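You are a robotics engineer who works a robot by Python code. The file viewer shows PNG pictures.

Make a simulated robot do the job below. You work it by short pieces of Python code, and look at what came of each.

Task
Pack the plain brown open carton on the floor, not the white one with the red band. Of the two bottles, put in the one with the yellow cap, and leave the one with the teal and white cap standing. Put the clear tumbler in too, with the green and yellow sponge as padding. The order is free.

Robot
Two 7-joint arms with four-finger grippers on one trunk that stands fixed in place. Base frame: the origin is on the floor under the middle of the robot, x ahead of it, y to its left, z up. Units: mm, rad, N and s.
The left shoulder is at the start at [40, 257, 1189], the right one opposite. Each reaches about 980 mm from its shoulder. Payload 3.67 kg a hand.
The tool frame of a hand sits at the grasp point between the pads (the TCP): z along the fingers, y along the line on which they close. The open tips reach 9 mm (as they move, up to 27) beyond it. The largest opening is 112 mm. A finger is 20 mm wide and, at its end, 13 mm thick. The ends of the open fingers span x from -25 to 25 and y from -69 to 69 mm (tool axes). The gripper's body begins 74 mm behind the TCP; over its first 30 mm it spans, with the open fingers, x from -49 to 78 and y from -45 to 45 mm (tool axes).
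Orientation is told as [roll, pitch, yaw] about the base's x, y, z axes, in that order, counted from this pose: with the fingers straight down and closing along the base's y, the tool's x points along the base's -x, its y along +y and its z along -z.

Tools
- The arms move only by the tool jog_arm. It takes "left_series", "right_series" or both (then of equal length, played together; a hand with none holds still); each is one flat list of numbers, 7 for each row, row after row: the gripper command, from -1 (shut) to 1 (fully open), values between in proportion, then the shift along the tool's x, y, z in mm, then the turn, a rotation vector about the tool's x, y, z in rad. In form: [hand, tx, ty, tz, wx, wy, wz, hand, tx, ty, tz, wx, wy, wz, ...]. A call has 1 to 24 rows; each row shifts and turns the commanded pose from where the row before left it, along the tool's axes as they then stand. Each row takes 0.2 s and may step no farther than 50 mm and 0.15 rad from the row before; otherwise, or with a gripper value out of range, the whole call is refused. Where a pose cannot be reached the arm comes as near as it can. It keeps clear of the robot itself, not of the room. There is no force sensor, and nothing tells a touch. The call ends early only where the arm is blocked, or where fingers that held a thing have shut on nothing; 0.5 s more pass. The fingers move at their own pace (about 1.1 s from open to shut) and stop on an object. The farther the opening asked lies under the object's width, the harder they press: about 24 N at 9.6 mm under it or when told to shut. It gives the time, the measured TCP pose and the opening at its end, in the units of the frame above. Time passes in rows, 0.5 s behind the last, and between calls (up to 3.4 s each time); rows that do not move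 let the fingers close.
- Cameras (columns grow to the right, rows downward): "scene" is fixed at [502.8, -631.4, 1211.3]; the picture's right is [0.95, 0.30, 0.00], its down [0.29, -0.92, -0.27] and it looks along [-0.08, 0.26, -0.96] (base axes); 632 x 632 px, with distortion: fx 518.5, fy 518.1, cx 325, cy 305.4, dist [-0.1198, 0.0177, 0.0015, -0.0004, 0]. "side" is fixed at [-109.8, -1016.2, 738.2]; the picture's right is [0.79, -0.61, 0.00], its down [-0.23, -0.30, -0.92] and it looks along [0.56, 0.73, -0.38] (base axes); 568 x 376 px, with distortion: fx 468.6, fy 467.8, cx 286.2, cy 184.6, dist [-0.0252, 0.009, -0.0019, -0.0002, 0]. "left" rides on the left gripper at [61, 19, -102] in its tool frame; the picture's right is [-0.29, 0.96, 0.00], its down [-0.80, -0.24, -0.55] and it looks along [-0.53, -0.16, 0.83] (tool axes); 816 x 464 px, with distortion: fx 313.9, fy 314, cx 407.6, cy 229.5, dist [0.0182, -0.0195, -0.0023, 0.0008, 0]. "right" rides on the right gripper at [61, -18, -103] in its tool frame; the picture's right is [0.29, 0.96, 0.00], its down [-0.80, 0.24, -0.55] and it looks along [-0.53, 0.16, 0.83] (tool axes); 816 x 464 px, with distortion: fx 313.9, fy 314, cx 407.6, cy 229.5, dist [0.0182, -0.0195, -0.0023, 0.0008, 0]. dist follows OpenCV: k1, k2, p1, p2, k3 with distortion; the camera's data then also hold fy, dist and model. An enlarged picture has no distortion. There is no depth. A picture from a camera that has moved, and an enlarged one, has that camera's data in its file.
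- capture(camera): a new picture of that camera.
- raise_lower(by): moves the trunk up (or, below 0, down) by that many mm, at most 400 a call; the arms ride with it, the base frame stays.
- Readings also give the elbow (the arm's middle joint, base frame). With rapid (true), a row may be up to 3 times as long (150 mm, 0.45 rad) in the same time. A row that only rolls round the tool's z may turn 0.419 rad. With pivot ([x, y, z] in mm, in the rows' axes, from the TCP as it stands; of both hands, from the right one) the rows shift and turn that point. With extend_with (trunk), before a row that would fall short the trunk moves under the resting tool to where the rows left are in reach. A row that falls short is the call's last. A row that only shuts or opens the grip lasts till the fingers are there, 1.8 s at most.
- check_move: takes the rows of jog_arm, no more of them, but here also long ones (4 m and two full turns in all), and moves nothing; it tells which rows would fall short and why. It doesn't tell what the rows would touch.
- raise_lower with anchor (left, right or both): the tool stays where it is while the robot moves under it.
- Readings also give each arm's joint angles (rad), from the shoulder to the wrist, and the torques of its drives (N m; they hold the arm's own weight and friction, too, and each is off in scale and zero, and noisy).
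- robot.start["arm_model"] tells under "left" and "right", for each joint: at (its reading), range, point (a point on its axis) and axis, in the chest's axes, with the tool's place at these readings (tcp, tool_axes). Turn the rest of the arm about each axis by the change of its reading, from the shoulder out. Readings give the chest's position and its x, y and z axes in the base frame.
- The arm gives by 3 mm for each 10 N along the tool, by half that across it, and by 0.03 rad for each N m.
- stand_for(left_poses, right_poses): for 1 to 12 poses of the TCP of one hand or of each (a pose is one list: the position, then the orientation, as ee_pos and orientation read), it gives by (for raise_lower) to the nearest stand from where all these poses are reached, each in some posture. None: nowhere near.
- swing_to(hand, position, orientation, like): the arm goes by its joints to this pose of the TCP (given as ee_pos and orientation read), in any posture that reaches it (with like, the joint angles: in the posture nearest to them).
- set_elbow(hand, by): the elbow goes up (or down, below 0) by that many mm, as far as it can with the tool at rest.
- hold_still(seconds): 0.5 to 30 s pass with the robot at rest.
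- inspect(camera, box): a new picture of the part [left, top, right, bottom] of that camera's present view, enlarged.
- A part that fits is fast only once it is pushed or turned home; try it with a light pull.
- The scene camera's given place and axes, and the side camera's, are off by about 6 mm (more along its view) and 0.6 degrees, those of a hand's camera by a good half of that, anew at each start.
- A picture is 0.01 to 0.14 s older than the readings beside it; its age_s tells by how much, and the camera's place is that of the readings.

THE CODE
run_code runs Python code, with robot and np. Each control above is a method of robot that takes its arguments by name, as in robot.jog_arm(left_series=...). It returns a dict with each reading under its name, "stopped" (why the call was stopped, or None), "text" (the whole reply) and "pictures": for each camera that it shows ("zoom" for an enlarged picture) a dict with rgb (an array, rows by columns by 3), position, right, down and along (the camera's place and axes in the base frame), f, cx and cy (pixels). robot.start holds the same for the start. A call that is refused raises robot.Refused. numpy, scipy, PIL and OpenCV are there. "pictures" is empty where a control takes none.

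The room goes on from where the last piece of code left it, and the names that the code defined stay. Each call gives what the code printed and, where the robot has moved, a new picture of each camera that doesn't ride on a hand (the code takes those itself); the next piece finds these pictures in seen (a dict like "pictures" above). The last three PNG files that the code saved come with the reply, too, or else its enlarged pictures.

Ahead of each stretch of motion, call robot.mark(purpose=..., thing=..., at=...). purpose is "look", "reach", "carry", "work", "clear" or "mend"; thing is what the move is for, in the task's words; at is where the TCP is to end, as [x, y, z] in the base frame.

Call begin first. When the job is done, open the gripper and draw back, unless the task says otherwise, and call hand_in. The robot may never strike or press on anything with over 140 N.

Request:
begin()

```text
The code runs in /workdir/runs/start0.
t: 0.0
left_ee_pos: [420.5, -82.9, 624.7]
left_orientation: [0.001, 0.002, 0.001]
left_gripper_width: 112.0
left_joint angles: [0.325, 0.005, -0.935, 1.421, 0.262, -1.611, 0.92]
left_joint torques: [14.06, -12.08, 1.57, 9.7, -0.02, -0.08, 0.17]
left_elbow: [170.5, 231.4, 862.0]
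right_ee_pos: [251.0, -348.3, 563.3]
right_orientation: [0.0, 0.001, 0.002]
right_gripper_width: 111.8
right_joint angles: [-0.618, 0.737, -0.176, 2.004, 0.485, -1.211, 0.44]
right_joint torques: [1.71, 8.95, 5.34, 9.64, 0.01, -0.02, -0.06]
right_elbow: [-89.0, -487.0, 953.3]
trunk travel left (down, up): [-310.0, 204.0]
chest position: [3.2, -2.4, 1187.7]
chest axes: [[1.0, 0.0, -0.0023], [0.0, 1.0, 0.0018], [0.0023, -0.0018, 1.0]]
at 0 s; pictures: scene, side
```

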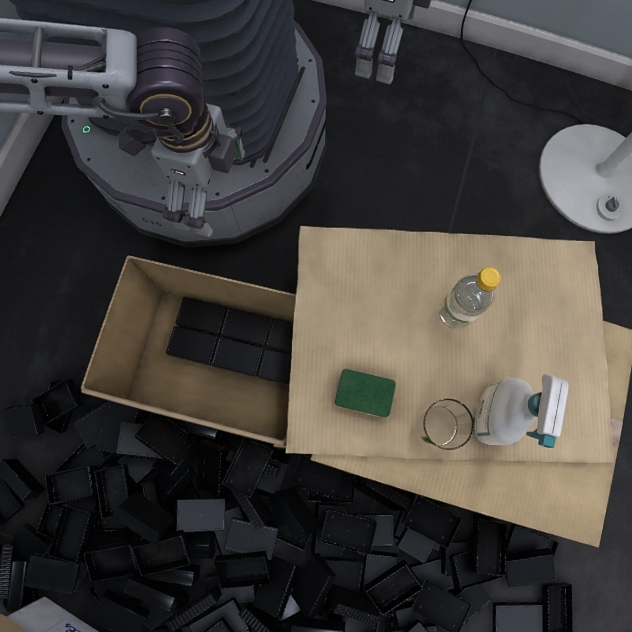

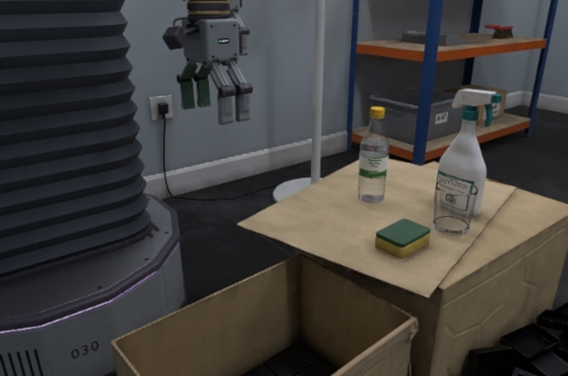

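```python
from PIL import Image
import cv2, json
print(robot.start.keys())
print(robot.start['arm_model'])
for k,v in robot.start['pictures'].items():
    print(k,{a:b for a,b in v.items() if a!='rgb'})
def sv(p,n,s=1):
    im=Image.fromarray(np.asarray(p['rgb']).astype(np.uint8))
    if s!=1: im=im.resize((int(im.width*s),int(im.height*s)),Image.LANCZOS)
    im.save(n)
r=robot.capture(camera='right'); R0=r['pictures']['right']; sv(R0,'r0.png',1.5)
r=robot.capture(camera='left'); L0=r['pictures']['left']; sv(L0,'l0.png',1.5)
print({a:b for a,b in R0.items() if a!='rgb'})
sv(robot.start['pictures']['scene'],'s0.png',2)
```

```text
dict_keys(['stopped', 'text', 't', 'left_ee_pos', 'left_orientation', 'left_gripper_width', 'left_joint angles', 'left_joint torques', 'left_elbow', 'right_ee_pos', 'right_orientation', 'right_gripper_width', 'right_joint angles', 'right_joint torques', 'right_elbow', 'trunk travel left (down, up)', 'chest position', 'chest axes', 'pictures', 'arm_model'])
{'left': {'at': [0.32481, 0.00436, -0.93567, 1.42017, 0.26197, -1.61111, 0.92066], 'range': [[-1.15192, 2.96706], [-0.40143, 2.56563], [-2.56563, 2.56563], [0.03491, 2.51327], [-2.86234, 2.86234], [-2.00713, 2.00713], [-3.00197, 3.00197]], 'point': [[37.2, 183.2, 0.7], [37.2, 258.7, 0.5], [71.1, 259.0, -99.3], [168.4, 233.6, -326.2], [253.2, 135.9, -351.7], [417.5, -80.1, -339.6], [417.7, -80.2, -394.6]], 'axis': [[0.0, -1.0, 0.0018], [0.947, 0.0006, 0.3213], [-0.3213, -0.0027, 0.947], [-0.7615, -0.5937, -0.2601], [-0.6048, 0.7952, -0.0444], [-0.7959, -0.6054, -0.0013], [-0.0036, 0.0025, 1.0]], 'slides': [False, False, False, False, False, False, False], 'tcp': [418.3, -80.7, -561.1], 'tool_axes': [[-1.0, -0.0001, -0.0036], [-0.0001, 1.0, -0.0025], [0.0036, -0.0025, -1.0]]}, 'right': {'at': [-0.61785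, 0.73705, -0.17558, 2.00311, 0.4852, -1.21039, 0.43965], 'range': [[-1.15192, 2.96706], [-0.40143, 2.56563], [-2.56563, 2.56563], [0.03491, 2.51327], [-2.86234, 2.86234], [-2.00713, 2.00713], [-3.00197, 3.00197]], 'point': [[37.2, -178.9, 1.3], [37.2, -254.4, 1.5], [-7.8, -325.4, -62.2], [-89.2, -486.9, -232.1], [16.6, -454.0, -303.6], [246.8, -345.7, -398.9], [247.0, -345.9, -453.9]], 'axis': [[0.0, -1.0, 0.0018], [-0.8165, 0.001, 0.5773], [-0.4275, -0.6732, -0.6034], [0.5247, -0.7283, 0.4408], [0.8476, 0.3984, -0.3507], [0.4269, -0.9043, 0.0046], [0.0038, -0.0033, -1.0]], 'slides': [False, False, False, False, False, False, False], 'tcp': [247.7, -346.5, -620.4], 'tool_axes': [[-1.0, -0.0015, -0.0038], [-0.0015, 1.0, -0.0033], [0.0038, -0.0033, -1.0]]}}
scene {'position': array([ 502.8, -631.4, 1211.3]), 'right': array([0.9536, 0.3011, 0.    ]), 'down': array([ 0.2899, -0.9179, -0.2708]), 'along': array([-0.0816,  0.2583, -0.9626]), 'f': 518.5, 'cx': 325.0, 'cy': 305.4, 'fy': 518.1, 'dist': array([-0.1198,  0.0177,  0.0015, -0.0004,  0.    ]), 'model': 'radial', 'age_s': 0.076}
right {'position': array([ 189.6, -367.5,  666.6]), 'right': array([-0.2886,  0.9575,  0.0025]), 'down': array([0.7982, 0.2392, 0.5529]), 'along': array([ 0.5288,  0.1615, -0.8333]), 'f': 313.9, 'cx': 407.6, 'cy': 229.5, 'fy': 314.0, 'dist': array([ 0.0182, -0.0195, -0.0023,  0.0008,  0.    ]), 'model': 'radial', 'age_s': 0.043}
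left {'position': array([360.6, -63.6, 726.3]), 'right': array([ 2.873e-01,  9.578e-01, -1.000e-04]), 'down': array([ 0.7979, -0.2393,  0.5533]), 'along': array([ 0.5299, -0.1591, -0.8331]), 'f': 313.9, 'cx': 407.6, 'cy': 229.5, 'fy': 314.0, 'dist': array([ 0.0182, -0.0195, -0.0023,  0.0008,  0.    ]), 'model': 'radial', 'age_s': 0.052}
side {'position': array([ -109.8, -1016.2,   738.2]), 'right': array([ 0.7922, -0.6102,  0.    ]), 'down': array([-0.2336, -0.3032, -0.9238]), 'along': array([ 0.5638,  0.7319, -0.3828]), 'f': 468.6, 'cx': 286.2, 'cy': 184.6, 'fy': 467.8, 'dist': array([-0.0252,  0.009 , -0.0019, -0.0002,  0.    ]), 'model': 'radial', 'age_s': 0.063}
{'position': array([ 189.6, -367.5,  666.6]), 'right': array([-0.2886,  0.9575,  0.0025]), 'down': array([0.7982, 0.2392, 0.5529]), 'along': array([ 0.5288,  0.1615, -0.8333]), 'f': 313.9, 'cx': 407.6, 'cy': 229.5, 'fy': 314.0, 'dist': array([ 0.0182, -0.0195, -0.0023,  0.0008,  0.    ]), 'model': 'radial', 'age_s': 0.043}
at 0 s; pictures: r0.png, l0.png, s0.png
```

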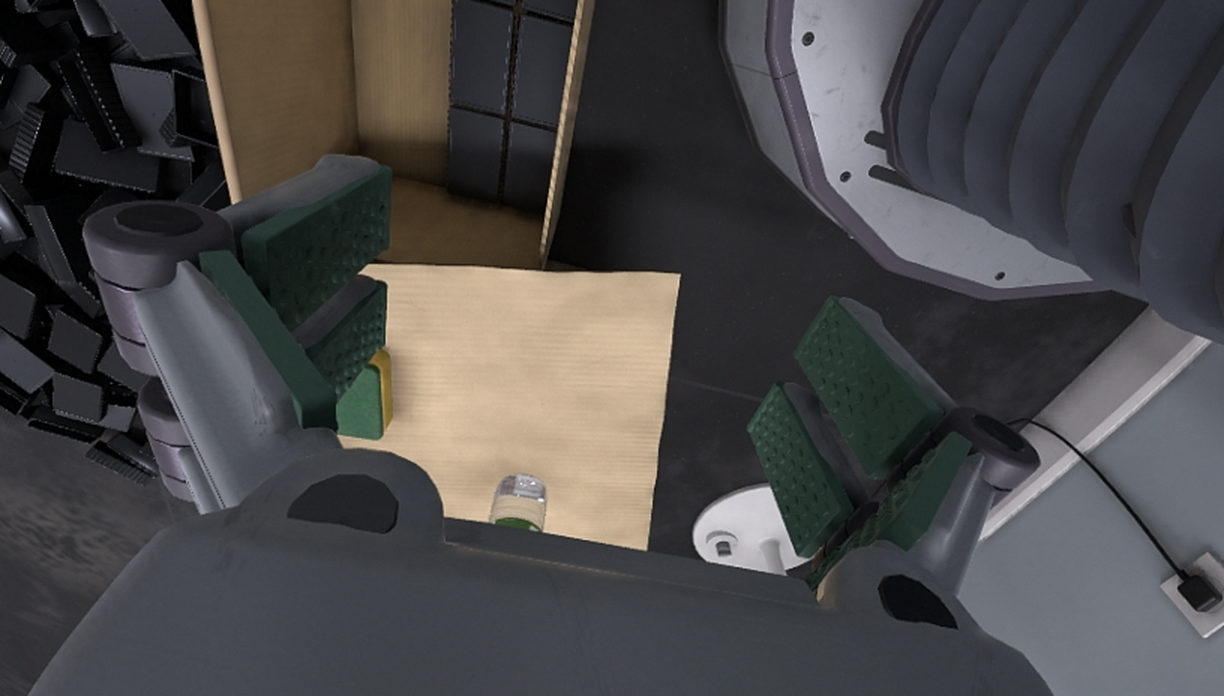

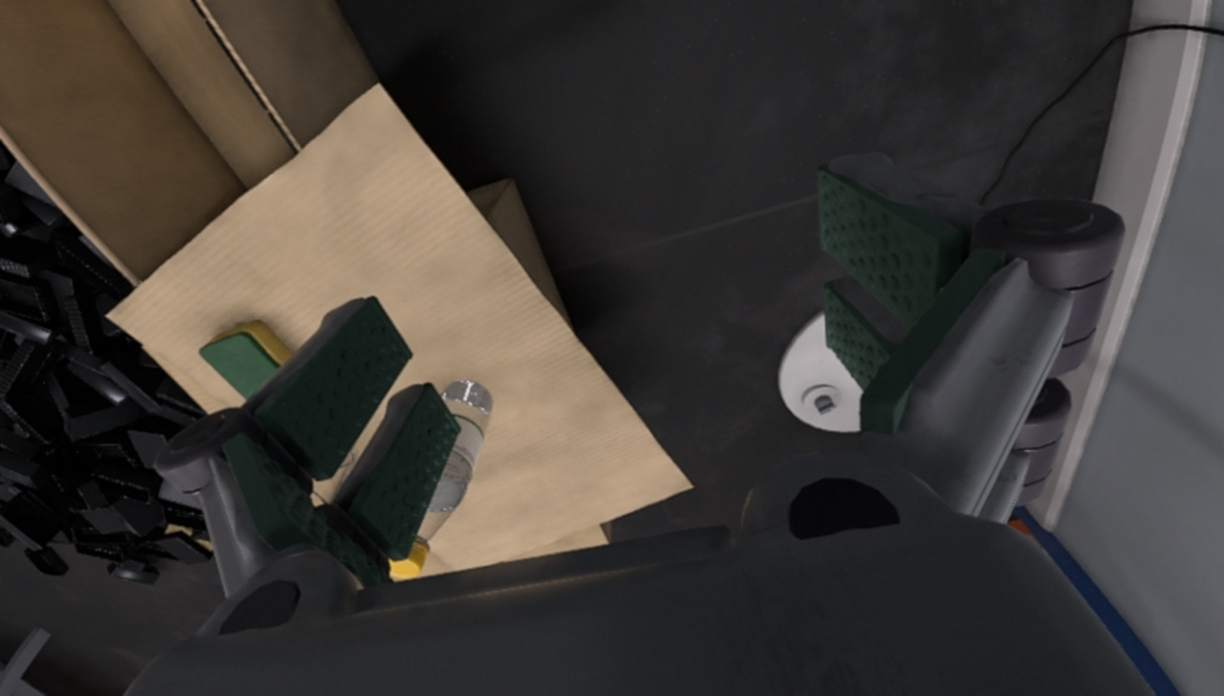

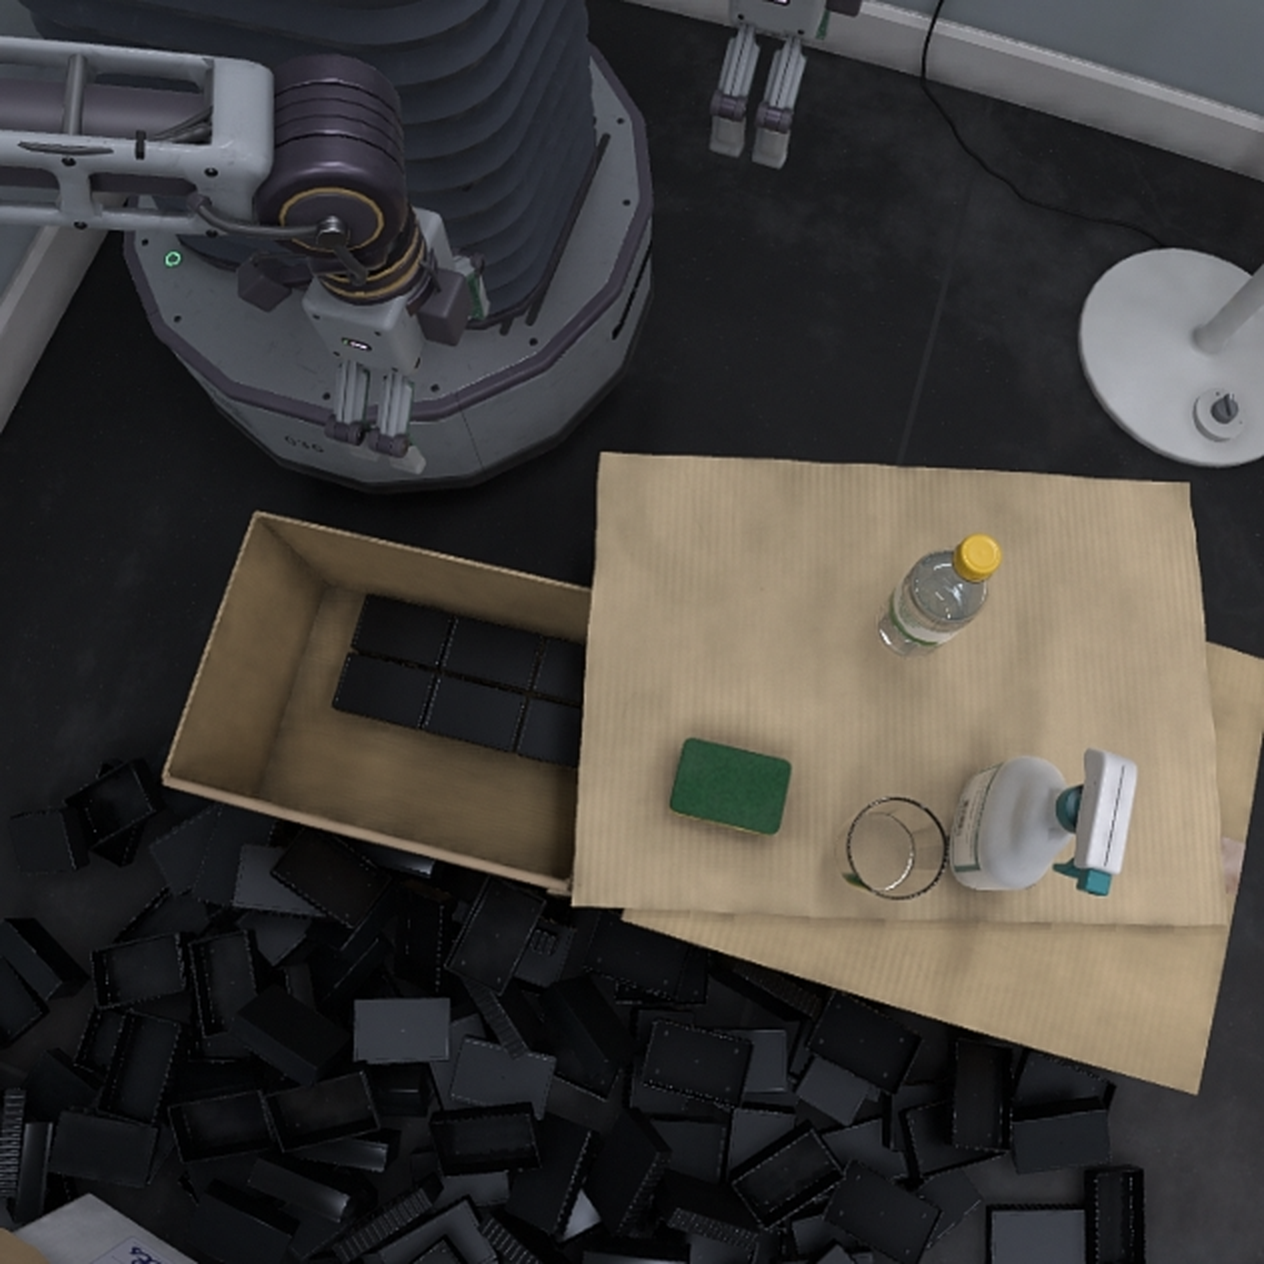

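```python
Z={}
def zoom(cam,box,name):
    r=robot.inspect(camera=cam,box=box); p=r['pictures']['zoom']; Z[name]=p; sv(p,name+'.png'); 
    print(name,np.asarray(p['rgb']).shape,{a:b for a,b in p.items() if a!='rgb'})
    return p
zoom('scene',[70,230,310,470],'zc')
zoom('side',[340,80,520,280],'zs')
zoom('scene',[320,240,580,500],'zt')
```

```text
zc (632, 632, 3) {'position': array([ 502.8, -631.4, 1211.3]), 'right': array([0.9536, 0.3011, 0.    ]), 'down': array([ 0.2899, -0.9179, -0.2708]), 'along': array([-0.0816,  0.2583, -0.9626]), 'f': 1306.6, 'cx': 669.6, 'cy': 198.4, 'age_s': 0.076}
zs (377, 568, 3) {'position': array([ -109.8, -1016.2,   738.2]), 'right': array([ 0.7922, -0.6102,  0.    ]), 'down': array([-0.2336, -0.3032, -0.9238]), 'along': array([ 0.5638,  0.7319, -0.3828]), 'f': 874.7, 'cx': 15.4, 'cy': 196.2, 'age_s': 0.063}
zt (632, 632, 3) {'position': array([ 502.8, -631.4, 1211.3]), 'right': array([0.9536, 0.3011, 0.    ]), 'down': array([ 0.2899, -0.9179, -0.2708]), 'along': array([-0.0816,  0.2583, -0.9626]), 'f': 1202.3, 'cx': 11.6, 'cy': 158.1, 'age_s': 0.076}
at 0 s; pictures: zc.png, zs.png, zt.png
```

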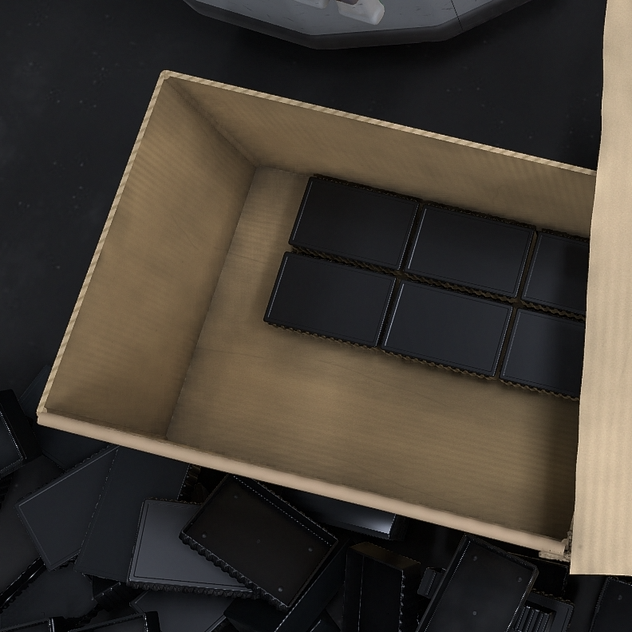

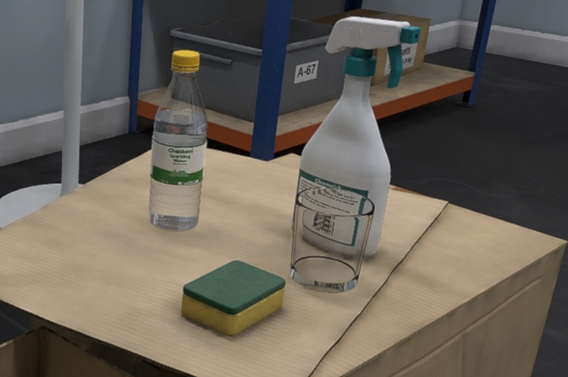

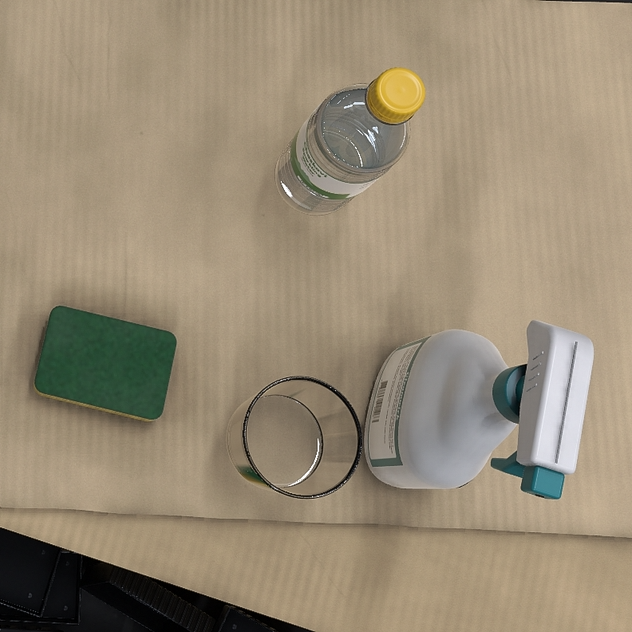

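```python
S0=robot.start['pictures']['scene']; D0=robot.start['pictures']['side']
def K_(p): return np.array([[p['f'],0,p['cx']],[0,p.get('fy',p['f']),p['cy']],[0,0,1.]])
def Rm(p):
    M=np.array([p['right'],p['down'],p['along']],float); U,_,V=np.linalg.svd(M); return U@V
def ray(p,u,v):
    d=np.array(p['dist'],float) if 'dist' in p and p['dist'] is not None else np.zeros(5)
    x=cv2.undistortPointsIter(np.array([[[u,v]]],float),K_(p),d,None,None,(3,50,1e-9))[0,0]
    w=Rm(p).T@np.array([x[0],x[1],1.]); return np.array(p['position'],float),w/np.linalg.norm(w)
def proj(p,P):
    P=np.atleast_2d(np.array(P,float)); c=(P-np.array(p['position']))@Rm(p).T
    d=np.array(p['dist'],float) if 'dist' in p and p['dist'] is not None else np.zeros(5)
    return cv2.projectPoints(c,np.zeros(3),np.zeros(3),K_(p),d)[0][:,0]
def onz(p,u,v,z):
    o,w=ray(p,u,v); return o+w*(z-o[2])/w[2]
def tri(*obs):
    A=np.zeros((3,3));b=np.zeros(3);rs=[ray(*o) for o in obs]
    for o,w in rs:
        M=np.eye(3)-np.outer(w,w);A+=M;b+=M@o
    P=np.linalg.solve(A,b)
    return P.round(1),[round(float(np.linalg.norm(np.cross(P-o,w))),1) for o,w in rs]
np.set_printoptions(suppress=True,precision=3)
print('cap',tri((Z['zt'],401,91),(Z['zs'],185.5,53.5)))
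print('sheet corner far-left',tri((S0,300.3,226),(D0,237,223),(R0,680/1.5,274/1.5),(L0,380/1.5,83/1.5)))
print('sheet corner near-left',tri((S0,285.7,452.5),(D0,428,297),(L0,107/1.5,316/1.5)))
print('sheet corner far-right',tri((S0,594.5,241.5),(L0,693/1.5,487/1.5)))
print('carton rim far-left',tri((S0,128,256.5),(D0,112,342)))
print('carton rim near-right',tri((S0,285,444),(D0,416,319)))
print('carton rim far-right',tri((R0,543/1.5,266/1.5),(D0,300,255)))
print('sponge top center',tri((Z['zt'],105.5,362),(Z['zs'],234,286)))
print('tumbler rim c',tri((Z['zt'],303,437.5),(Z['zs'],335,202)))
zoom('side',[100,230,440,376],'zsc')
zoom('side',[365,170,485,265],'zs2')
zoom('scene',[325,340,485,480],'zt2')
```

```text
cap (array([ 664.2, -330.7,  500.6]), [5.4, 5.4])
sheet corner far-left (array([ 339.4, -254.9,  290.8]), [10.8, 6.4, 4.0, 2.5])
sheet corner near-left (array([ 444.9, -660.1,  288.3]), [6.8, 4.7, 3.6])
sheet corner far-right (array([ 889.5, -104.6,  300.1]), [2.1, 2.1])
carton rim far-left (array([  18. , -400.1,  246.3]), [9.0, 9.0])
carton rim near-right (array([ 433.7, -648.8,  242.5]), [6.5, 6.5])
carton rim far-right (array([ 403.3, -379.6,  239.7]), [11.1, 11.1])
sponge top center (array([ 543.4, -523.9,  313.8]), [5.6, 5.6])
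tumbler rim c (array([ 682.1, -539.4,  375.4]), [4.8, 4.8])
zsc (377, 568, 3) {'position': array([ -109.8, -1016.2,   738.2]), 'right': array([ 0.792, -0.61 ,  0.   ]), 'down': array([-0.234, -0.303, -0.924]), 'along': array([ 0.564,  0.732, -0.383]), 'f': 776.3, 'cx': 311.0, 'cy': 51.4, 'age_s': 0.063}
zs2 (377, 568, 3) {'position': array([ -109.8, -1016.2,   738.2]), 'right': array([ 0.792, -0.61 ,  0.   ]), 'down': array([-0.234, -0.303, -0.924]), 'along': array([ 0.564,  0.732, -0.383]), 'f': 1840.6, 'cx': -263.6, 'cy': 57.3, 'age_s': 0.063}
zt2 (632, 632, 3) {'position': array([ 502.8, -631.4, 1211.3]), 'right': array([0.954, 0.301, 0.   ]), 'down': array([ 0.29 , -0.918, -0.271]), 'along': array([-0.082,  0.258, -0.963]), 'f': 1997.3, 'cx': -0.1, 'cy': -95.5, 'age_s': 0.076}
at 0 s; pictures: zsc.png, zs2.png, zt2.png
```

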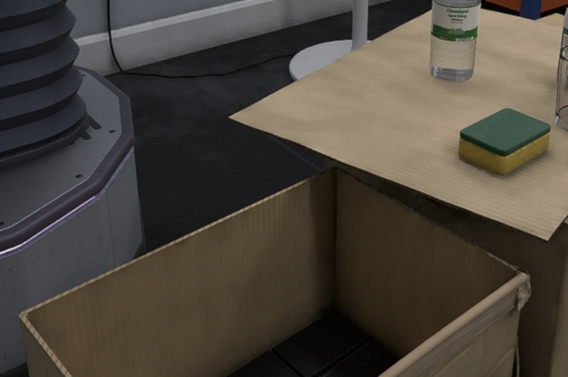

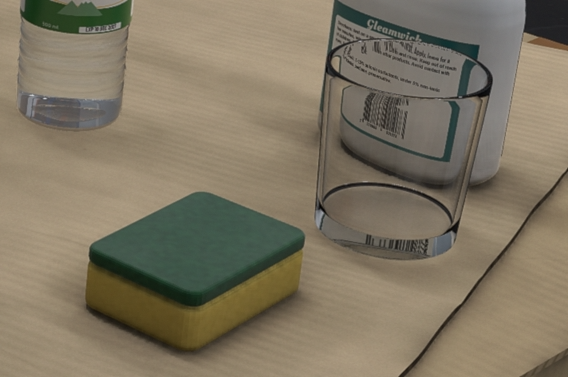

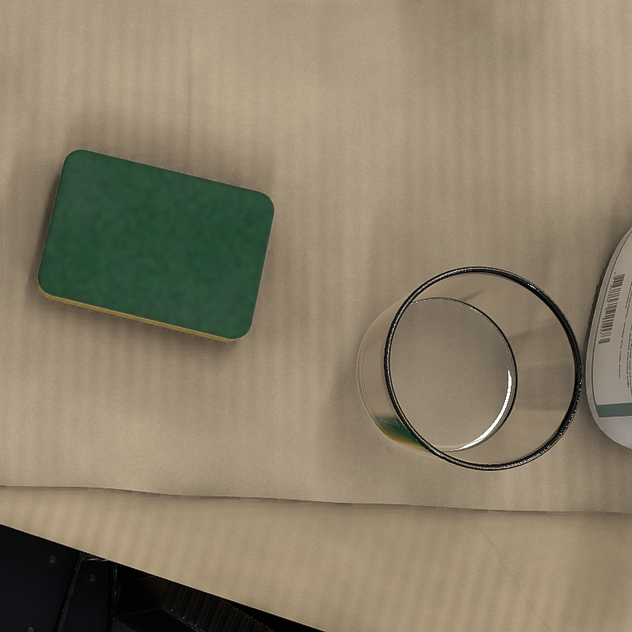

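```python
zoom('right',[200,0,480,200],'zr1')
zoom('right',[190,200,470,370],'zr2')
zoom('left',[40,40,360,280],'zl1')
```

```text
zr1 (459, 816, 3) {'position': array([ 189.6, -367.5,  666.6]), 'right': array([-0.289,  0.958,  0.003]), 'down': array([0.798, 0.239, 0.553]), 'along': array([ 0.529,  0.162, -0.833]), 'f': 723.2, 'cx': 563.7, 'cy': 526.0, 'age_s': 0.043}
zr2 (459, 816, 3) {'position': array([ 189.6, -367.5,  666.6]), 'right': array([-0.289,  0.958,  0.003]), 'down': array([0.798, 0.239, 0.553]), 'along': array([ 0.529,  0.162, -0.833]), 'f': 846.0, 'cx': 617.2, 'cy': 79.1, 'age_s': 0.043}
zl1 (459, 816, 3) {'position': array([360.6, -63.6, 726.3]), 'right': array([ 0.287,  0.958, -0.   ]), 'down': array([ 0.798, -0.239,  0.553]), 'along': array([ 0.53 , -0.159, -0.833]), 'f': 583.9, 'cx': 805.6, 'cy': 361.4, 'age_s': 0.052}
at 0 s; pictures: zr1.png, zr2.png, zl1.png
```

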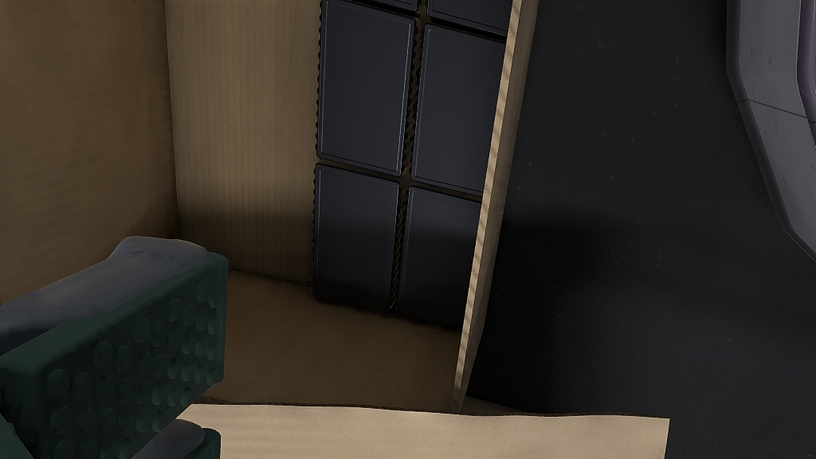

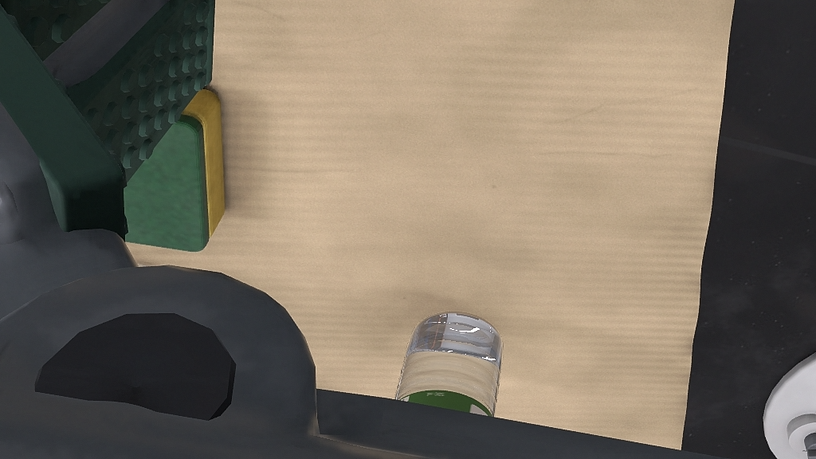

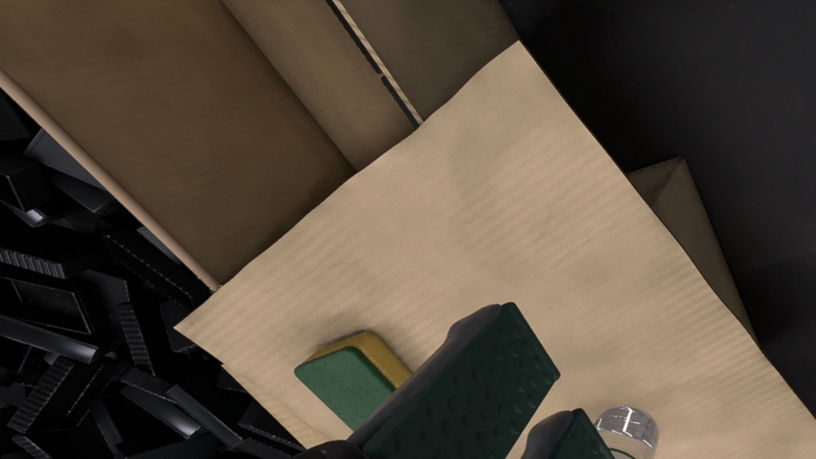

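```python
zoom('side',[140,10,300,130],'zsg')
zoom('scene',[130,130,250,250],'zgr')
zoom('scene',[325,0,435,110],'zgl')
```

```text
zsg (377, 568, 3) {'position': array([ -109.8, -1016.2,   738.2]), 'right': array([ 0.792, -0.61 ,  0.   ]), 'down': array([-0.234, -0.303, -0.924]), 'along': array([ 0.564,  0.732, -0.383]), 'f': 1462.6, 'cx': 491.4, 'cy': 547.2, 'age_s': 0.063}
zgr (632, 632, 3) {'position': array([ 502.8, -631.4, 1211.3]), 'right': array([0.954, 0.301, 0.   ]), 'down': array([ 0.29 , -0.918, -0.271]), 'along': array([-0.082,  0.258, -0.963]), 'f': 2598.1, 'cx': 1009.3, 'cy': 910.4, 'age_s': 0.076}
zgl (632, 632, 3) {'position': array([ 502.8, -631.4, 1211.3]), 'right': array([0.954, 0.301, 0.   ]), 'down': array([ 0.29 , -0.918, -0.271]), 'along': array([-0.082,  0.258, -0.963]), 'f': 2662.1, 'cx': 18.1, 'cy': 1655.4, 'age_s': 0.076}
at 0 s; pictures: zsg.png, zgr.png, zgl.png
```

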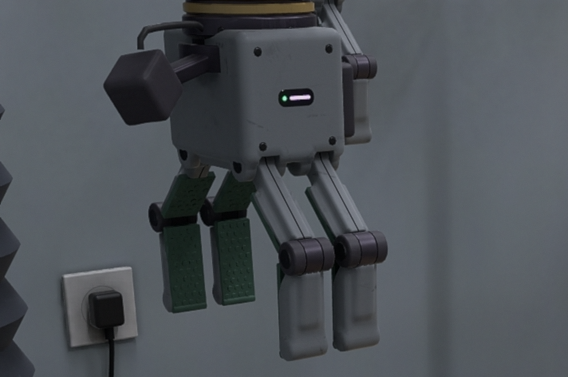

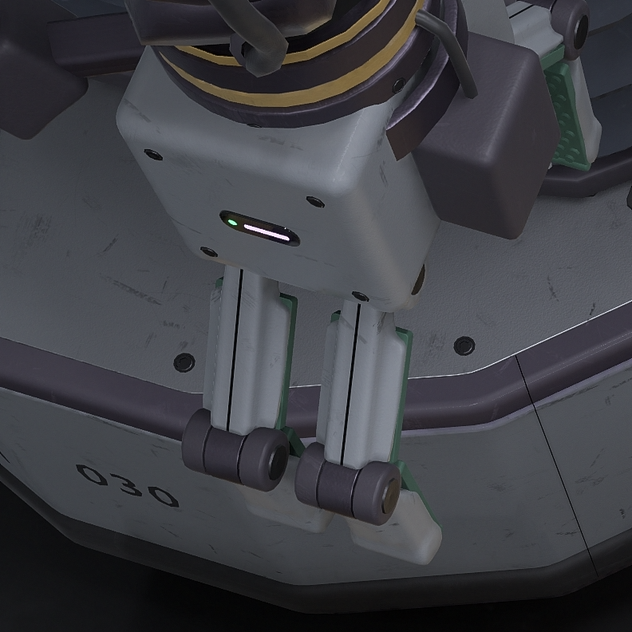

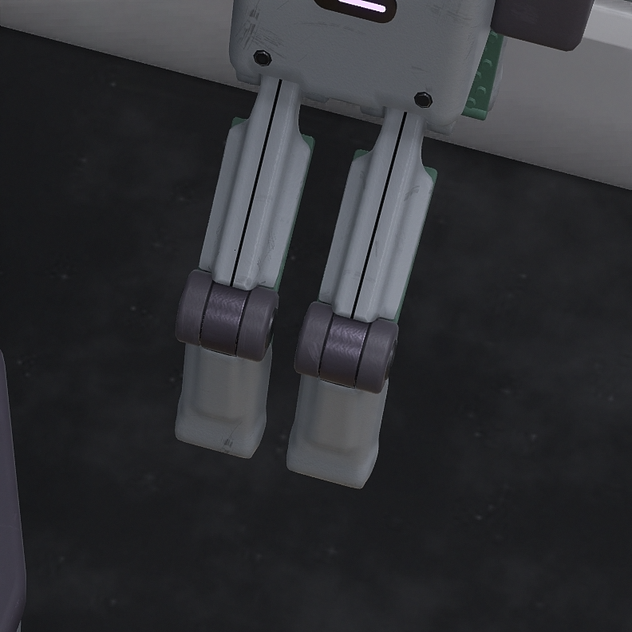

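```python
from scipy.spatial.transform import Rotation as Ro
from scipy.optimize import least_squares
T0=np.diag([-1.,1,-1])
def Rtool(o): return Ro.from_euler('xyz',o).as_matrix()@T0
st=robot.start
PR,RR=np.array(st['right_ee_pos']),Rtool(st['right_orientation'])
PL,RL=np.array(st['left_ee_pos']),Rtool(st['left_orientation'])
for y in(-56,56):
    print('R',proj(R0,[PR+RR@[x,y,9] for x in(25,5,-5,-25)])*1.5)
    print('L',proj(L0,[PL+RL@[x,y,9] for x in(25,5,-5,-25)])*1.5)
print(proj(Z['zsg'],[PR+RR@[x,y,9] for y in (56,-69) for x in(25,5,-5,-25)]))
print(proj(Z['zgr'],[PR+RR@[x,y,9] for y in (-69,) for x in(25,5,-5,-25)]))
print(proj(Z['zgl'],[PL+RL@[x,y,9] for y in (-69,) for x in(25,5,-5,-25)]))
```

```text
R [[407.493 159.005]
 [403.073 240.242]
 [401.145 275.504]
 [397.714 337.496]]
L [[372.331 285.022]
 [412.077 346.313]
 [429.621 373.367]
 [460.887 421.618]]
R [[843.366 286.586]
 [804.866 346.924]
 [787.851 373.612]
 [757.49  421.296]]
L [[816.006 153.082]
 [820.516 236.444]
 [822.49  272.516]
 [826.014 335.763]]
[[165.692 309.971]
 [199.19  304.8  ]
 [215.587 302.269]
 [247.7   297.312]
 [283.312 358.225]
 [319.249 351.619]
 [336.79  348.394]
 [371.054 342.095]]
[[280.046 549.202]
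 [348.361 569.526]
 [382.635 579.722]
 [451.415 600.184]]
[[176.95  486.757]
 [249.412 506.006]
 [285.765 515.663]
 [358.719 535.043]]
at 0 s; pictures: none, as the robot has not moved
```

```python
camof={}
def tag(p,c): p['cam']=c; return p
tag(S0,'scene');tag(D0,'side');tag(R0,'right');tag(L0,'left')
for n in('zc','zt','zt2','zgr','zgl'):tag(Z[n],'scene')
for n in('zs','zsc','zs2','zsg'):tag(Z[n],'side')
for n in('zr1','zr2'):tag(Z[n],'right')
tag(Z['zl1'],'left')
CORR={c:np.zeros(6) for c in('scene','side','right','left')}
def cc(p,corr=None):
    c=(corr or CORR)[p['cam']]; q=dict(p); R=Rm(p)
    q['position']=np.array(p['position'])+R.T@c[:3]
    R2=Ro.from_rotvec(c[3:]).as_matrix()@R
    q['right'],q['down'],q['along']=R2; return q
free={
'A':[(S0,300.3,226,1),(Z['zsc'],229.5,117.5,1.5),(Z['zr1'],669.5,419,1.5),(Z['zl1'],518.5,41,1.5)],
'B':[(Z['zc'],569.5,574,1.5),(Z['zsc'],548,241,1.5),(Z['zl1'],174,327.5,1.5)],
'C':[(S0,594.5,241.3,1),(L0,462,324.7,1)],
'rimFL':[(Z['zc'],163,70,2),(Z['zsc'],20,314,2)],
'rimFR':[(Z['zr1'],456,411,8),(Z['zsc'],335,168,4)],
'cap':[(Z['zt'],401,91,1.5),(Z['zs'],185.5,53.5,1.5)],
'sponge':[(Z['zt2'],156,244,2),(Z['zs2'],197,241,3)],
'trim':[(Z['zt2'],483,368,2),(Z['zs2'],409,68,2)],
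'tr23':[(Z['zc'],518,303,2.5),(Z['zr1'],406,180,2)],
'tr12':[(Z['zc'],399,274,2.5),(Z['zr1'],421,17,2)],
}
known=[]
for (u,v),(x,y) in zip([(172,313),(206,308),(222,305),(256,300),(288,361),(325,354),(342,351),(378,344)],[(x,y) for y in (56,-68) for x in(25,5,-5,-25)]):
    known.append((Z['zsg'],u,v,3,PR+RR@[x,y,9]))
known.append((Z['zgr'],336,537,6,PR+RR@[0,-68,9]))
known.append((Z['zgl'],269.5,464.5,5,PL+RL@[0,-68,9]))
for (u,v),(x,y) in zip([(391,168),(388,251),(386,283),(385,343),(833,297),(795,355),(778,383),(748,432)],[(x,y) for y in (-56,56) for x in(25,5,-5,-25)]):
    known.append((R0,u/1.5,v/1.5,4,PR+RR@[x,y,8.5]))
for (u,v),(x,y) in zip([(374,296),(412,354),(430,383),(460,430),(819,167),(821,249),(824,284),(826,343)],[(x,y) for y in (-56,56) for x in(25,5,-5,-25)]):
    known.append((L0,u/1.5,v/1.5,4,PL+RL@[x,y,8.5]))
cams=list(CORR)
def bundle():
    names=list(free)
    x0=np.r_[np.zeros(24),np.concatenate([tri(*[o[:3] for o in free[n]])[0] for n in names])]
    def res(x):
        corr={c:x[6*i:6*i+6] for i,c in enumerate(cams)}; r=[]
        for c in cams:
            s=1 if c in('scene','side') else .55
            r+=list(corr[c]/(s*np.array([4,4,7,.008,.008,.008])))
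        for i,n in enumerate(names):
            for p,u,v,s in free[n]: r+=list((proj(cc(p,corr),x[24+3*i:27+3*i])[0]-[u,v])/s)
        for p,u,v,s,P in known: r+=list((proj(cc(p,corr),P)[0]-[u,v])/s)
        return np.array(r)
    s=least_squares(res,x0,x_scale='jac')
    cov=np.linalg.inv(s.jac.T@s.jac); sd=np.sqrt(np.diag(cov))
    for i,c in enumerate(cams): CORR[c]=s.x[6*i:6*i+6]; print(c,CORR[c][:3],np.degrees(CORR[c][3:]))
    PT={}
    for i,n in enumerate(names): PT[n]=s.x[24+3*i:27+3*i]; print(n,PT[n].round(1),sd[24+3*i:27+3*i].round(1))
    print('rms',np.sqrt(np.mean(s.fun**2)),'max',np.abs(s.fun).max()); return PT,s
PT,s_=bundle()
print(s_.fun.round(1))
```

```text
scene [ 0.375  0.882 11.003] [ 0.449 -0.267  0.28 ]
side [-0.199 -0.822  0.598] [-0.039  0.268 -0.083]
right [ 2.938 -2.017  0.559] [-0.01  -0.038  0.071]
left [-0.636 -2.167 -0.209] [-0.081 -0.198 -0.009]
A [ 339.7 -254.7  286.2] [1.1 1.1 1.8]
B [ 446.9 -660.2  285. ] [1.7 2.  2.3]
C [ 895.9 -104.3  289.8] [4.  2.5 4.6]
rimFL [  21.3 -400.7  243.4] [2.  2.5 3.2]
rimFR [ 402.8 -377.3  241.5] [5.8 4.9 7.4]
cap [ 662.8 -332.3  500.8] [1.9 2.  2.8]
sponge [ 546.  -523.7  315.6] [1.7 1.8 2.7]
trim [ 682.8 -538.4  376.1] [2.1 1.9 2.7]
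tr23 [ 309.6 -458.8   26.5] [2.1 2.2 8.3]
tr12 [ 199.7 -466.5   33.1] [2.1 2.1 9.2]
rms 0.4376377967004548 max 1.698640648757035
[ 0.1  0.2  1.6  1.  -0.6  0.6 -0.  -0.2  0.1 -0.1  0.6 -0.2  1.3 -0.9
  0.1 -0.  -0.2  0.3 -0.3 -1.  -0.1 -0.3 -0.8 -0.   0.5  0.4 -0.2 -0.2
  0.1 -0.1 -0.1 -0.  -0.3  0.2 -0.  -0.4  0.3 -0.1 -0.1  0.1  0.1  0.1
  0.   0.  -0.  -0.  -1.1  1.7 -1.7  1.  -0.  -0.   0.   0.  -0.1 -0.3
  0.5  0.1  0.   0.  -0.  -0.  -0.2  0.2  0.1  0.1  0.4 -0.2 -0.1 -0.2
  0.2  0.   0.  -0.1  0.2  0.1 -0.5  0.1  0.4 -0.1  0.   0.   0.2 -0.1
 -0.4  0.1  1.2  0.2 -0.8 -0.3  0.2 -0.1  0.2 -0.4  0.3  0.1  0.   0.4
  0.1 -0.3  0.1  0.1  0.1 -0.2  0.1 -0.5 -0.3 -0.2  0.   0.3 -0.1 -0.1
  0.1  0.  -0.3 -0.4  0.1 -0.3 -0.1 -0.2  0.1  0.4]
at 0 s; pictures: none, as the robot has not moved
```

```python
zc,zt,zt2,zs,zs2,zr1,zsc,zl1=[cc(Z[n]) for n in('zc','zt','zt2','zs','zs2','zr1','zsc','zl1')]
print('rim',[onz(zc,u,v,243).round() for u,v in[(163,70),(37,412),(48,412),(560,542),(597,174),(300,478)]])
print('rim r',[onz(zr1,u,v,243).round() for u,v in[(513,0),(451,410)]], [onz(cc(R0),u/1.5,v/1.5,243).round() for u,v in[(206,0),(242,197)]])
print('rim side',[onz(zsc,u,v,243).round() for u,v in[(335,168),(524,274),(20,314)]])
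print('floor',[onz(zc,u,v,5).round() for u,v in[(256,166),(168,438)]],[onz(zr1,u,v,5).round() for u,v in[(165,0),(178,235),(230,268),(310,287)]])
print('trays',[onz(zc,u,v,30).round() for u,v in[(314,175),(264,322),(380,347),(497,377),(578,395)]],[onz(zr1,u,v,30).round() for u,v in[(322,0),(313,297)]])
print('sheet edge',[onz(zc,u,v,286).round() for u,v in[(570,574),(575,480),(582,380),(590,240)]])
# sponge corners (sharp extrapolated)
sc=[onz(zt2,u,v,316) for u,v in[(67,146),(277,195),(248,343),(35,294)]]
print('sponge',np.round(sc,1),[np.linalg.norm(sc[i]-sc[i-1]).round(1) for i in range(4)],np.mean(sc,0), np.degrees(np.arctan2(*(sc[1]-sc[0])[[1,0]])),np.degrees(np.arctan2(*(sc[2]-sc[3])[[1,0]])))
tc=[onz(zt2,u,v,376) for u,v in[(384,365),(583,372),(478,266),(490,471)]]
print('tumbler rim',np.round(tc),np.linalg.norm(tc[0]-tc[1]),np.linalg.norm(tc[2]-tc[3]))
def prof(p,C,pts):
    # closest approach of ray to vertical axis through C
    out=[]
    for u,v in pts:
        o,w=ray(p,u,v); t=((np.array(C[:2])-o[:2])@w[:2])/(w[:2]@w[:2]); P=o+t*w
        out.append((round(float(np.cross(w[:2]/np.linalg.norm(w[:2]),P[:2]-C[:2])),1),round(P[2],1)))
    return out
print('tumbler',prof(zs2,PT['trim'],[(325,62),(494,76),(314,220),(459,234)]))
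print('tumbler base front',onz(zs2,386,259,286),np.linalg.norm(onz(zs2,386,259,286)[:2]-PT['trim'][:2]))
print('bottle',prof(zs,PT['cap'],[(171.5,55),(199.5,55),(171,67),(199,68),(172,75),(197,75),(163,97),(203,97),(154,118),(207,120),(151,150),(206,150),(150,180),(202,182),(149,220),(198,222)]))
print('bottle base',prof(zs2,PT['cap'],[(18,108),(123,112),(18,20),(132,20)]),onz(zs2,70,130,286))
print('spray head',tri((zt,546,486),(zs,411,34)),tri((zt,560,328),(zs,333,30)))
print('spray body',[onz(zt,u,v,z).round() for u,v,z in[(364,440,295),(372,385,295),(385,484,295),(400,440,385),(425,340,385),(420,487,385)]])
```

```text
rim [array([  21., -401.,  243.]), array([  40., -672.,  243.]), array([  48., -670.,  243.]), array([ 431., -643.,  243.]), array([ 370., -377.,  243.]), array([ 239., -657.,  243.])]
rim r [array([ 177., -392.,  243.]), array([ 391., -377.,  243.])] [array([ 254., -653.,  243.]), array([ 400., -642.,  243.])]
rim side [array([ 413., -377.,  243.]), array([ 435., -647.,  243.]), array([  21., -400.,  243.])]
floor [array([  25., -406.,    5.]), array([  48., -668.,    5.])] [array([ 245., -653.,    5.]), array([ 413., -643.,    5.]), array([ 429., -599.,    5.]), array([ 425., -529.,    5.])]
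trays [array([  89., -403.,   30.]), array([  98., -545.,   30.]), array([ 206., -535.,   30.]), array([ 315., -528.,   30.]), array([ 389., -521.,   30.])] [array([ 211., -536.,   30.]), array([ 424., -520.,   30.])]
sheet edge [array([ 448., -660.,  286.]), array([ 431., -600.,  286.]), array([ 413., -534.,  286.]), array([ 387., -437.,  286.])]
sponge [[ 496.2 -494.6  316. ]
 [ 591.  -487.   316. ]
 [ 596.2 -552.5  316. ]
 [ 502.  -560.7  316. ]] [np.float64(66.4), np.float64(95.1), np.float64(65.7), np.float64(94.6)] [ 546.358 -523.719  316.   ] 4.569334358329605 4.979218377762148
tumbler rim [[ 644. -549.  376.]
 [ 722. -528.  376.]
 [ 671. -499.  376.]
 [ 695. -576.  376.]] 80.16597644421235 80.53227964297741
tumbler [(40.6, np.float64(374.0)), (-40.0, np.float64(378.5)), (35.9, np.float64(283.5)), (-36.0, np.float64(288.9))]
tumbler base front [ 652.046 -559.831  286.   ] 37.52777267453189
bottle [(16.1, np.float64(498.4)), (-16.1, np.float64(499.8)), (15.7, np.float64(484.0)), (-16.7, np.float64(484.3)), (14.0, np.float64(474.4)), (-15.1, np.float64(475.8)), (22.9, np.float64(447.1)), (-24.0, np.float64(449.5)), (32.0, np.float64(420.4)), (-30.9, np.float64(421.5)), (33.3, np.float64(379.2)), (-32.7, np.float64(383.5)), (32.4, np.float64(339.6)), (-31.2, np.float64(341.5)), (30.6, np.float64(285.0)), (-30.4, np.float64(287.3))]
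bottle base [(30.3, np.float64(284.6)), (-31.8, np.float64(287.2)), (33.4, np.float64(341.6)), (-32.5, np.float64(346.3))] [ 641.099 -353.424  286.   ]
spray head (array([ 774.8, -541.8,  544. ]), [0.3, 0.3]) (array([ 769.4, -454. ,  534.5]), [1.1, 1.1])
spray body [array([ 744., -518.,  295.]), array([ 741., -477.,  295.]), array([ 766., -543.,  295.]), array([ 743., -521.,  385.]), array([ 744., -452.,  385.]), array([ 762., -547.,  385.])]
at 0 s; pictures: none, as the robot has not moved
```

```python
from scipy.spatial.transform import Slerp
from scipy.interpolate import CubicSpline
ya=np.radians(4.0); CU=np.array([np.cos(ya),np.sin(ya),0]); CV=np.array([-np.sin(ya),np.cos(ya),0]); CO=np.array([45.,-668,0])
def cart(u,v,z): return CO+u*CU+v*CV+[0,0,z]
def uv(P): d=np.array(P)-CO; return np.array([d@CU,d@CV,d[2]]).round(1)
poses=[[543.5,-524,321,0,-.22,.083],list(cart(108,62,38))+[0,-.22,ya-np.pi/2],[682,-538,360,0,-.24,0],list(cart(180,62,78))+[0,-.24,ya-np.pi/2],[663,-332,501,0,0,-.5],list(cart(42,60,219))+[0,0,ya-np.pi/2]]
poses=[[float(a) for a in p] for p in poses]
print(robot.stand_for(right_poses=poses)['text'])
for p in poses: print(np.round(p,2),robot.stand_for(right_poses=[p])['text'])
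print('under box corner',onz(zl1,683,157,283))
print('knuckle',RR.T@(tri((cc(Z['zgr']),236,462),(cc(Z['zsg']),309,256))[0]-PR))
LAST=robot.start
def cur(): return np.array(LAST['right_ee_pos'],float),Rtool(LAST['right_orientation'])
def G(w): return float(np.clip(w/56-1,-1,1))
def rows_from(P,R,seq):
    rows=[]
    for p,r,w in seq:
        rows+=[G(w)]+list(R.T@(p-P))+list(Ro.from_matrix(R.T@r).as_rotvec()); P,R=p,r
    return [float(a) for a in rows]
def rounded(pts,rad):
    pts=[np.array(p,float) for p in pts]; out=[pts[0]]
    rad=rad if hasattr(rad,'__len__') else [rad]*(len(pts)-2)
    for i in range(1,len(pts)-1):
        a,b,c=pts[i-1:i+2]; la,lc=np.linalg.norm(a-b),np.linalg.norm(c-b)
        ra=min(rad[i-1],la*(.9 if i==1 else .5)); rc=min(rad[i-1],lc*(.9 if i==len(pts)-2 else .5))
        p0=b+(a-b)/la*ra; p2=b+(c-b)/lc*rc
        out+=[(1-t)**2*p0+2*t*(1-t)*b+t*t*p2 for t in np.linspace(0,1,20)]
    out.append(pts[-1]); out=np.array(out)
    s=np.r_[0,np.cumsum(np.linalg.norm(np.diff(out,axis=0),axis=1))]
    return out,s
def plan(via,R1,w0,w1,n,rad=60,turn=(0,1),gr=(0,1),ramp=(3,3),start=None):
    P,R=start or cur(); out,s=rounded([P]+list(via),rad)
    k=np.arange(n)+.5; v=np.minimum(1,np.minimum(k/ramp[0],(n-k)/ramp[1])); f=np.cumsum(v)/v.sum()
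    sl=Slerp([0,1],Ro.from_matrix([R,R1])); seq=[]
    for a in f:
        p=np.array([np.interp(a*s[-1],s,out[:,j]) for j in range(3)])
        t=np.clip((a-turn[0])/(turn[1]-turn[0]),0,1); g=np.clip((a-gr[0])/(gr[1]-gr[0]),0,1)
        seq.append((p,sl(t).as_matrix(),w0+(w1-w0)*g))
    rows=rows_from(P,R,seq); A=np.array(rows).reshape(-1,7)
    print('len',s[-1].round(),'max step',np.linalg.norm(A[:,1:4],axis=1).max().round(1),np.linalg.norm(A[:,4:],axis=1).max().round(3))
    return rows,seq
def show(r):
    global LAST; LAST=r
    print('stopped',r['stopped'],'t',r['t'],{k:r[k] for k in r if k.startswith('right_') or k.startswith('trunk') or k=='left_ee_pos'})
def go(rows): r=robot.jog_arm(right_series=rows); show(r); return r
Rs=Rtool([0,-.22,.083]); Ps=np.array([543.5,-524,321.])
pre=Ps-Rs[:,2]*125; print(pre)
rows,seq=plan([Ps-Rs[:,2]*200,pre],Rs,112,96,11,rad=90)
print(robot.check_move(right_series=rows)['text'])
```

```text
by: None
[ 543.5  -524.    321.      0.     -0.22    0.08] by: -300.0
[ 148.41 -598.62   38.      0.     -0.22   -1.5 ] by: -300.0
[ 682.   -538.    360.      0.     -0.24    0.  ] by: None
[ 220.24 -593.59   78.      0.     -0.24   -1.5 ] by: -300.0
[ 663.  -332.   501.     0.     0.    -0.5] by: -300.0
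[  82.71 -605.22  219.      0.      0.     -1.5 ] by: -300.0
under box corner [ 440.445 -181.041  283.   ]
knuckle [ 14.087 -73.172 -40.386]
[ 516.315 -526.262  442.987]
len 366.0 max step 45.8 0.029
every row is in reach
at 0 s; pictures: scene, side
```

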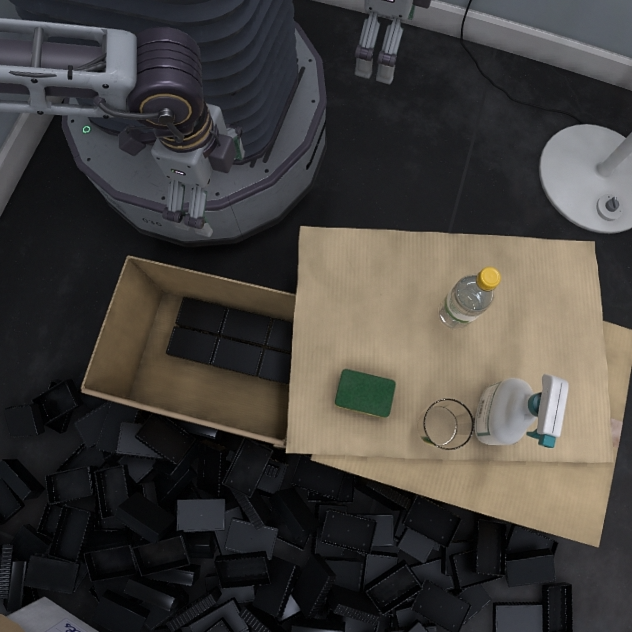

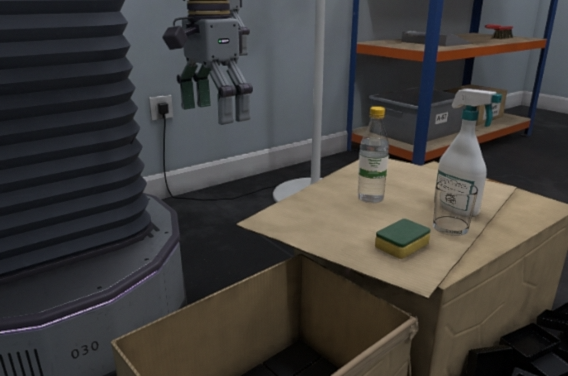

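```python
AM=robot.start['arm_model']['right']
def fk(q,chest):
    R=np.eye(3);t=np.zeros(3);pts=[]
    for i in range(7):
        p=np.array(AM['point'][i]);a=np.array(AM['axis'][i]);a/=np.linalg.norm(a)
        pts.append(R@p+t)
        Ri=Ro.from_rotvec(a*(q[i]-AM['at'][i])).as_matrix()
        t=t+R@(p-Ri@p);R=R@Ri
    CA=np.array(robot.start['chest axes']).T
    return chest+CA@(R@np.array(AM['tcp'])+t),CA@R@np.array(AM['tool_axes']).T,np.array([chest+CA@p for p in pts])
ch=np.array(st['chest position']); print(fk(st['right_joint angles'],ch)[0])
for e in(.035,.1,.2,.3,.4,.5,.6,.8):
    q=list(AM['at']);q[3]=e;p=fk(q,ch)[2];print(e,np.linalg.norm(p[5]-p[1]).round(1))
sh=fk(AM['at'],ch-[0,0,310])[2][1];print(sh)
for pit in(-.2,-.24,-.28,-.32,-.36,-.42):
  for yaw in(0,-.3):
    p=[682.,-538.,360.,0.,pit,yaw]; w=np.array(p[:3])-221.5*Rtool(p[3:])[:,2]
    print(pit,yaw,np.linalg.norm(w-sh).round(),robot.stand_for(right_poses=[p])['text'])
for p in poses: print(np.linalg.norm(np.array(p[:3])-221.5*Rtool(p[3:])[:,2]-sh).round())
```

```text
[ 249.317 -347.381  566.28 ]
0.035 752.0
0.1 753.3
0.2 753.7
0.3 752.3
0.4 749.0
0.5 743.8
0.6 736.7
0.8 717.2
[  40.403 -256.803  878.657]
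-0.2 0 726.0 by: None
-0.2 -0.3 723.0 by: None
-0.24 0 720.0 by: None
-0.24 -0.3 716.0 by: None
-0.28 0 714.0 by: None
-0.28 -0.3 709.0 by: -300.0
-0.32 0 708.0 by: -300.0
-0.32 -0.3 703.0 by: -300.0
-0.36 0 703.0 by: -300.0
-0.36 -0.3 697.0 by: -300.0
-0.42 0 695.0 by: -300.0
-0.42 -0.3 688.0 by: -300.0
630.0
698.0
720.0
674.0
646.0
561.0
at 0 s; pictures: scene, side
```

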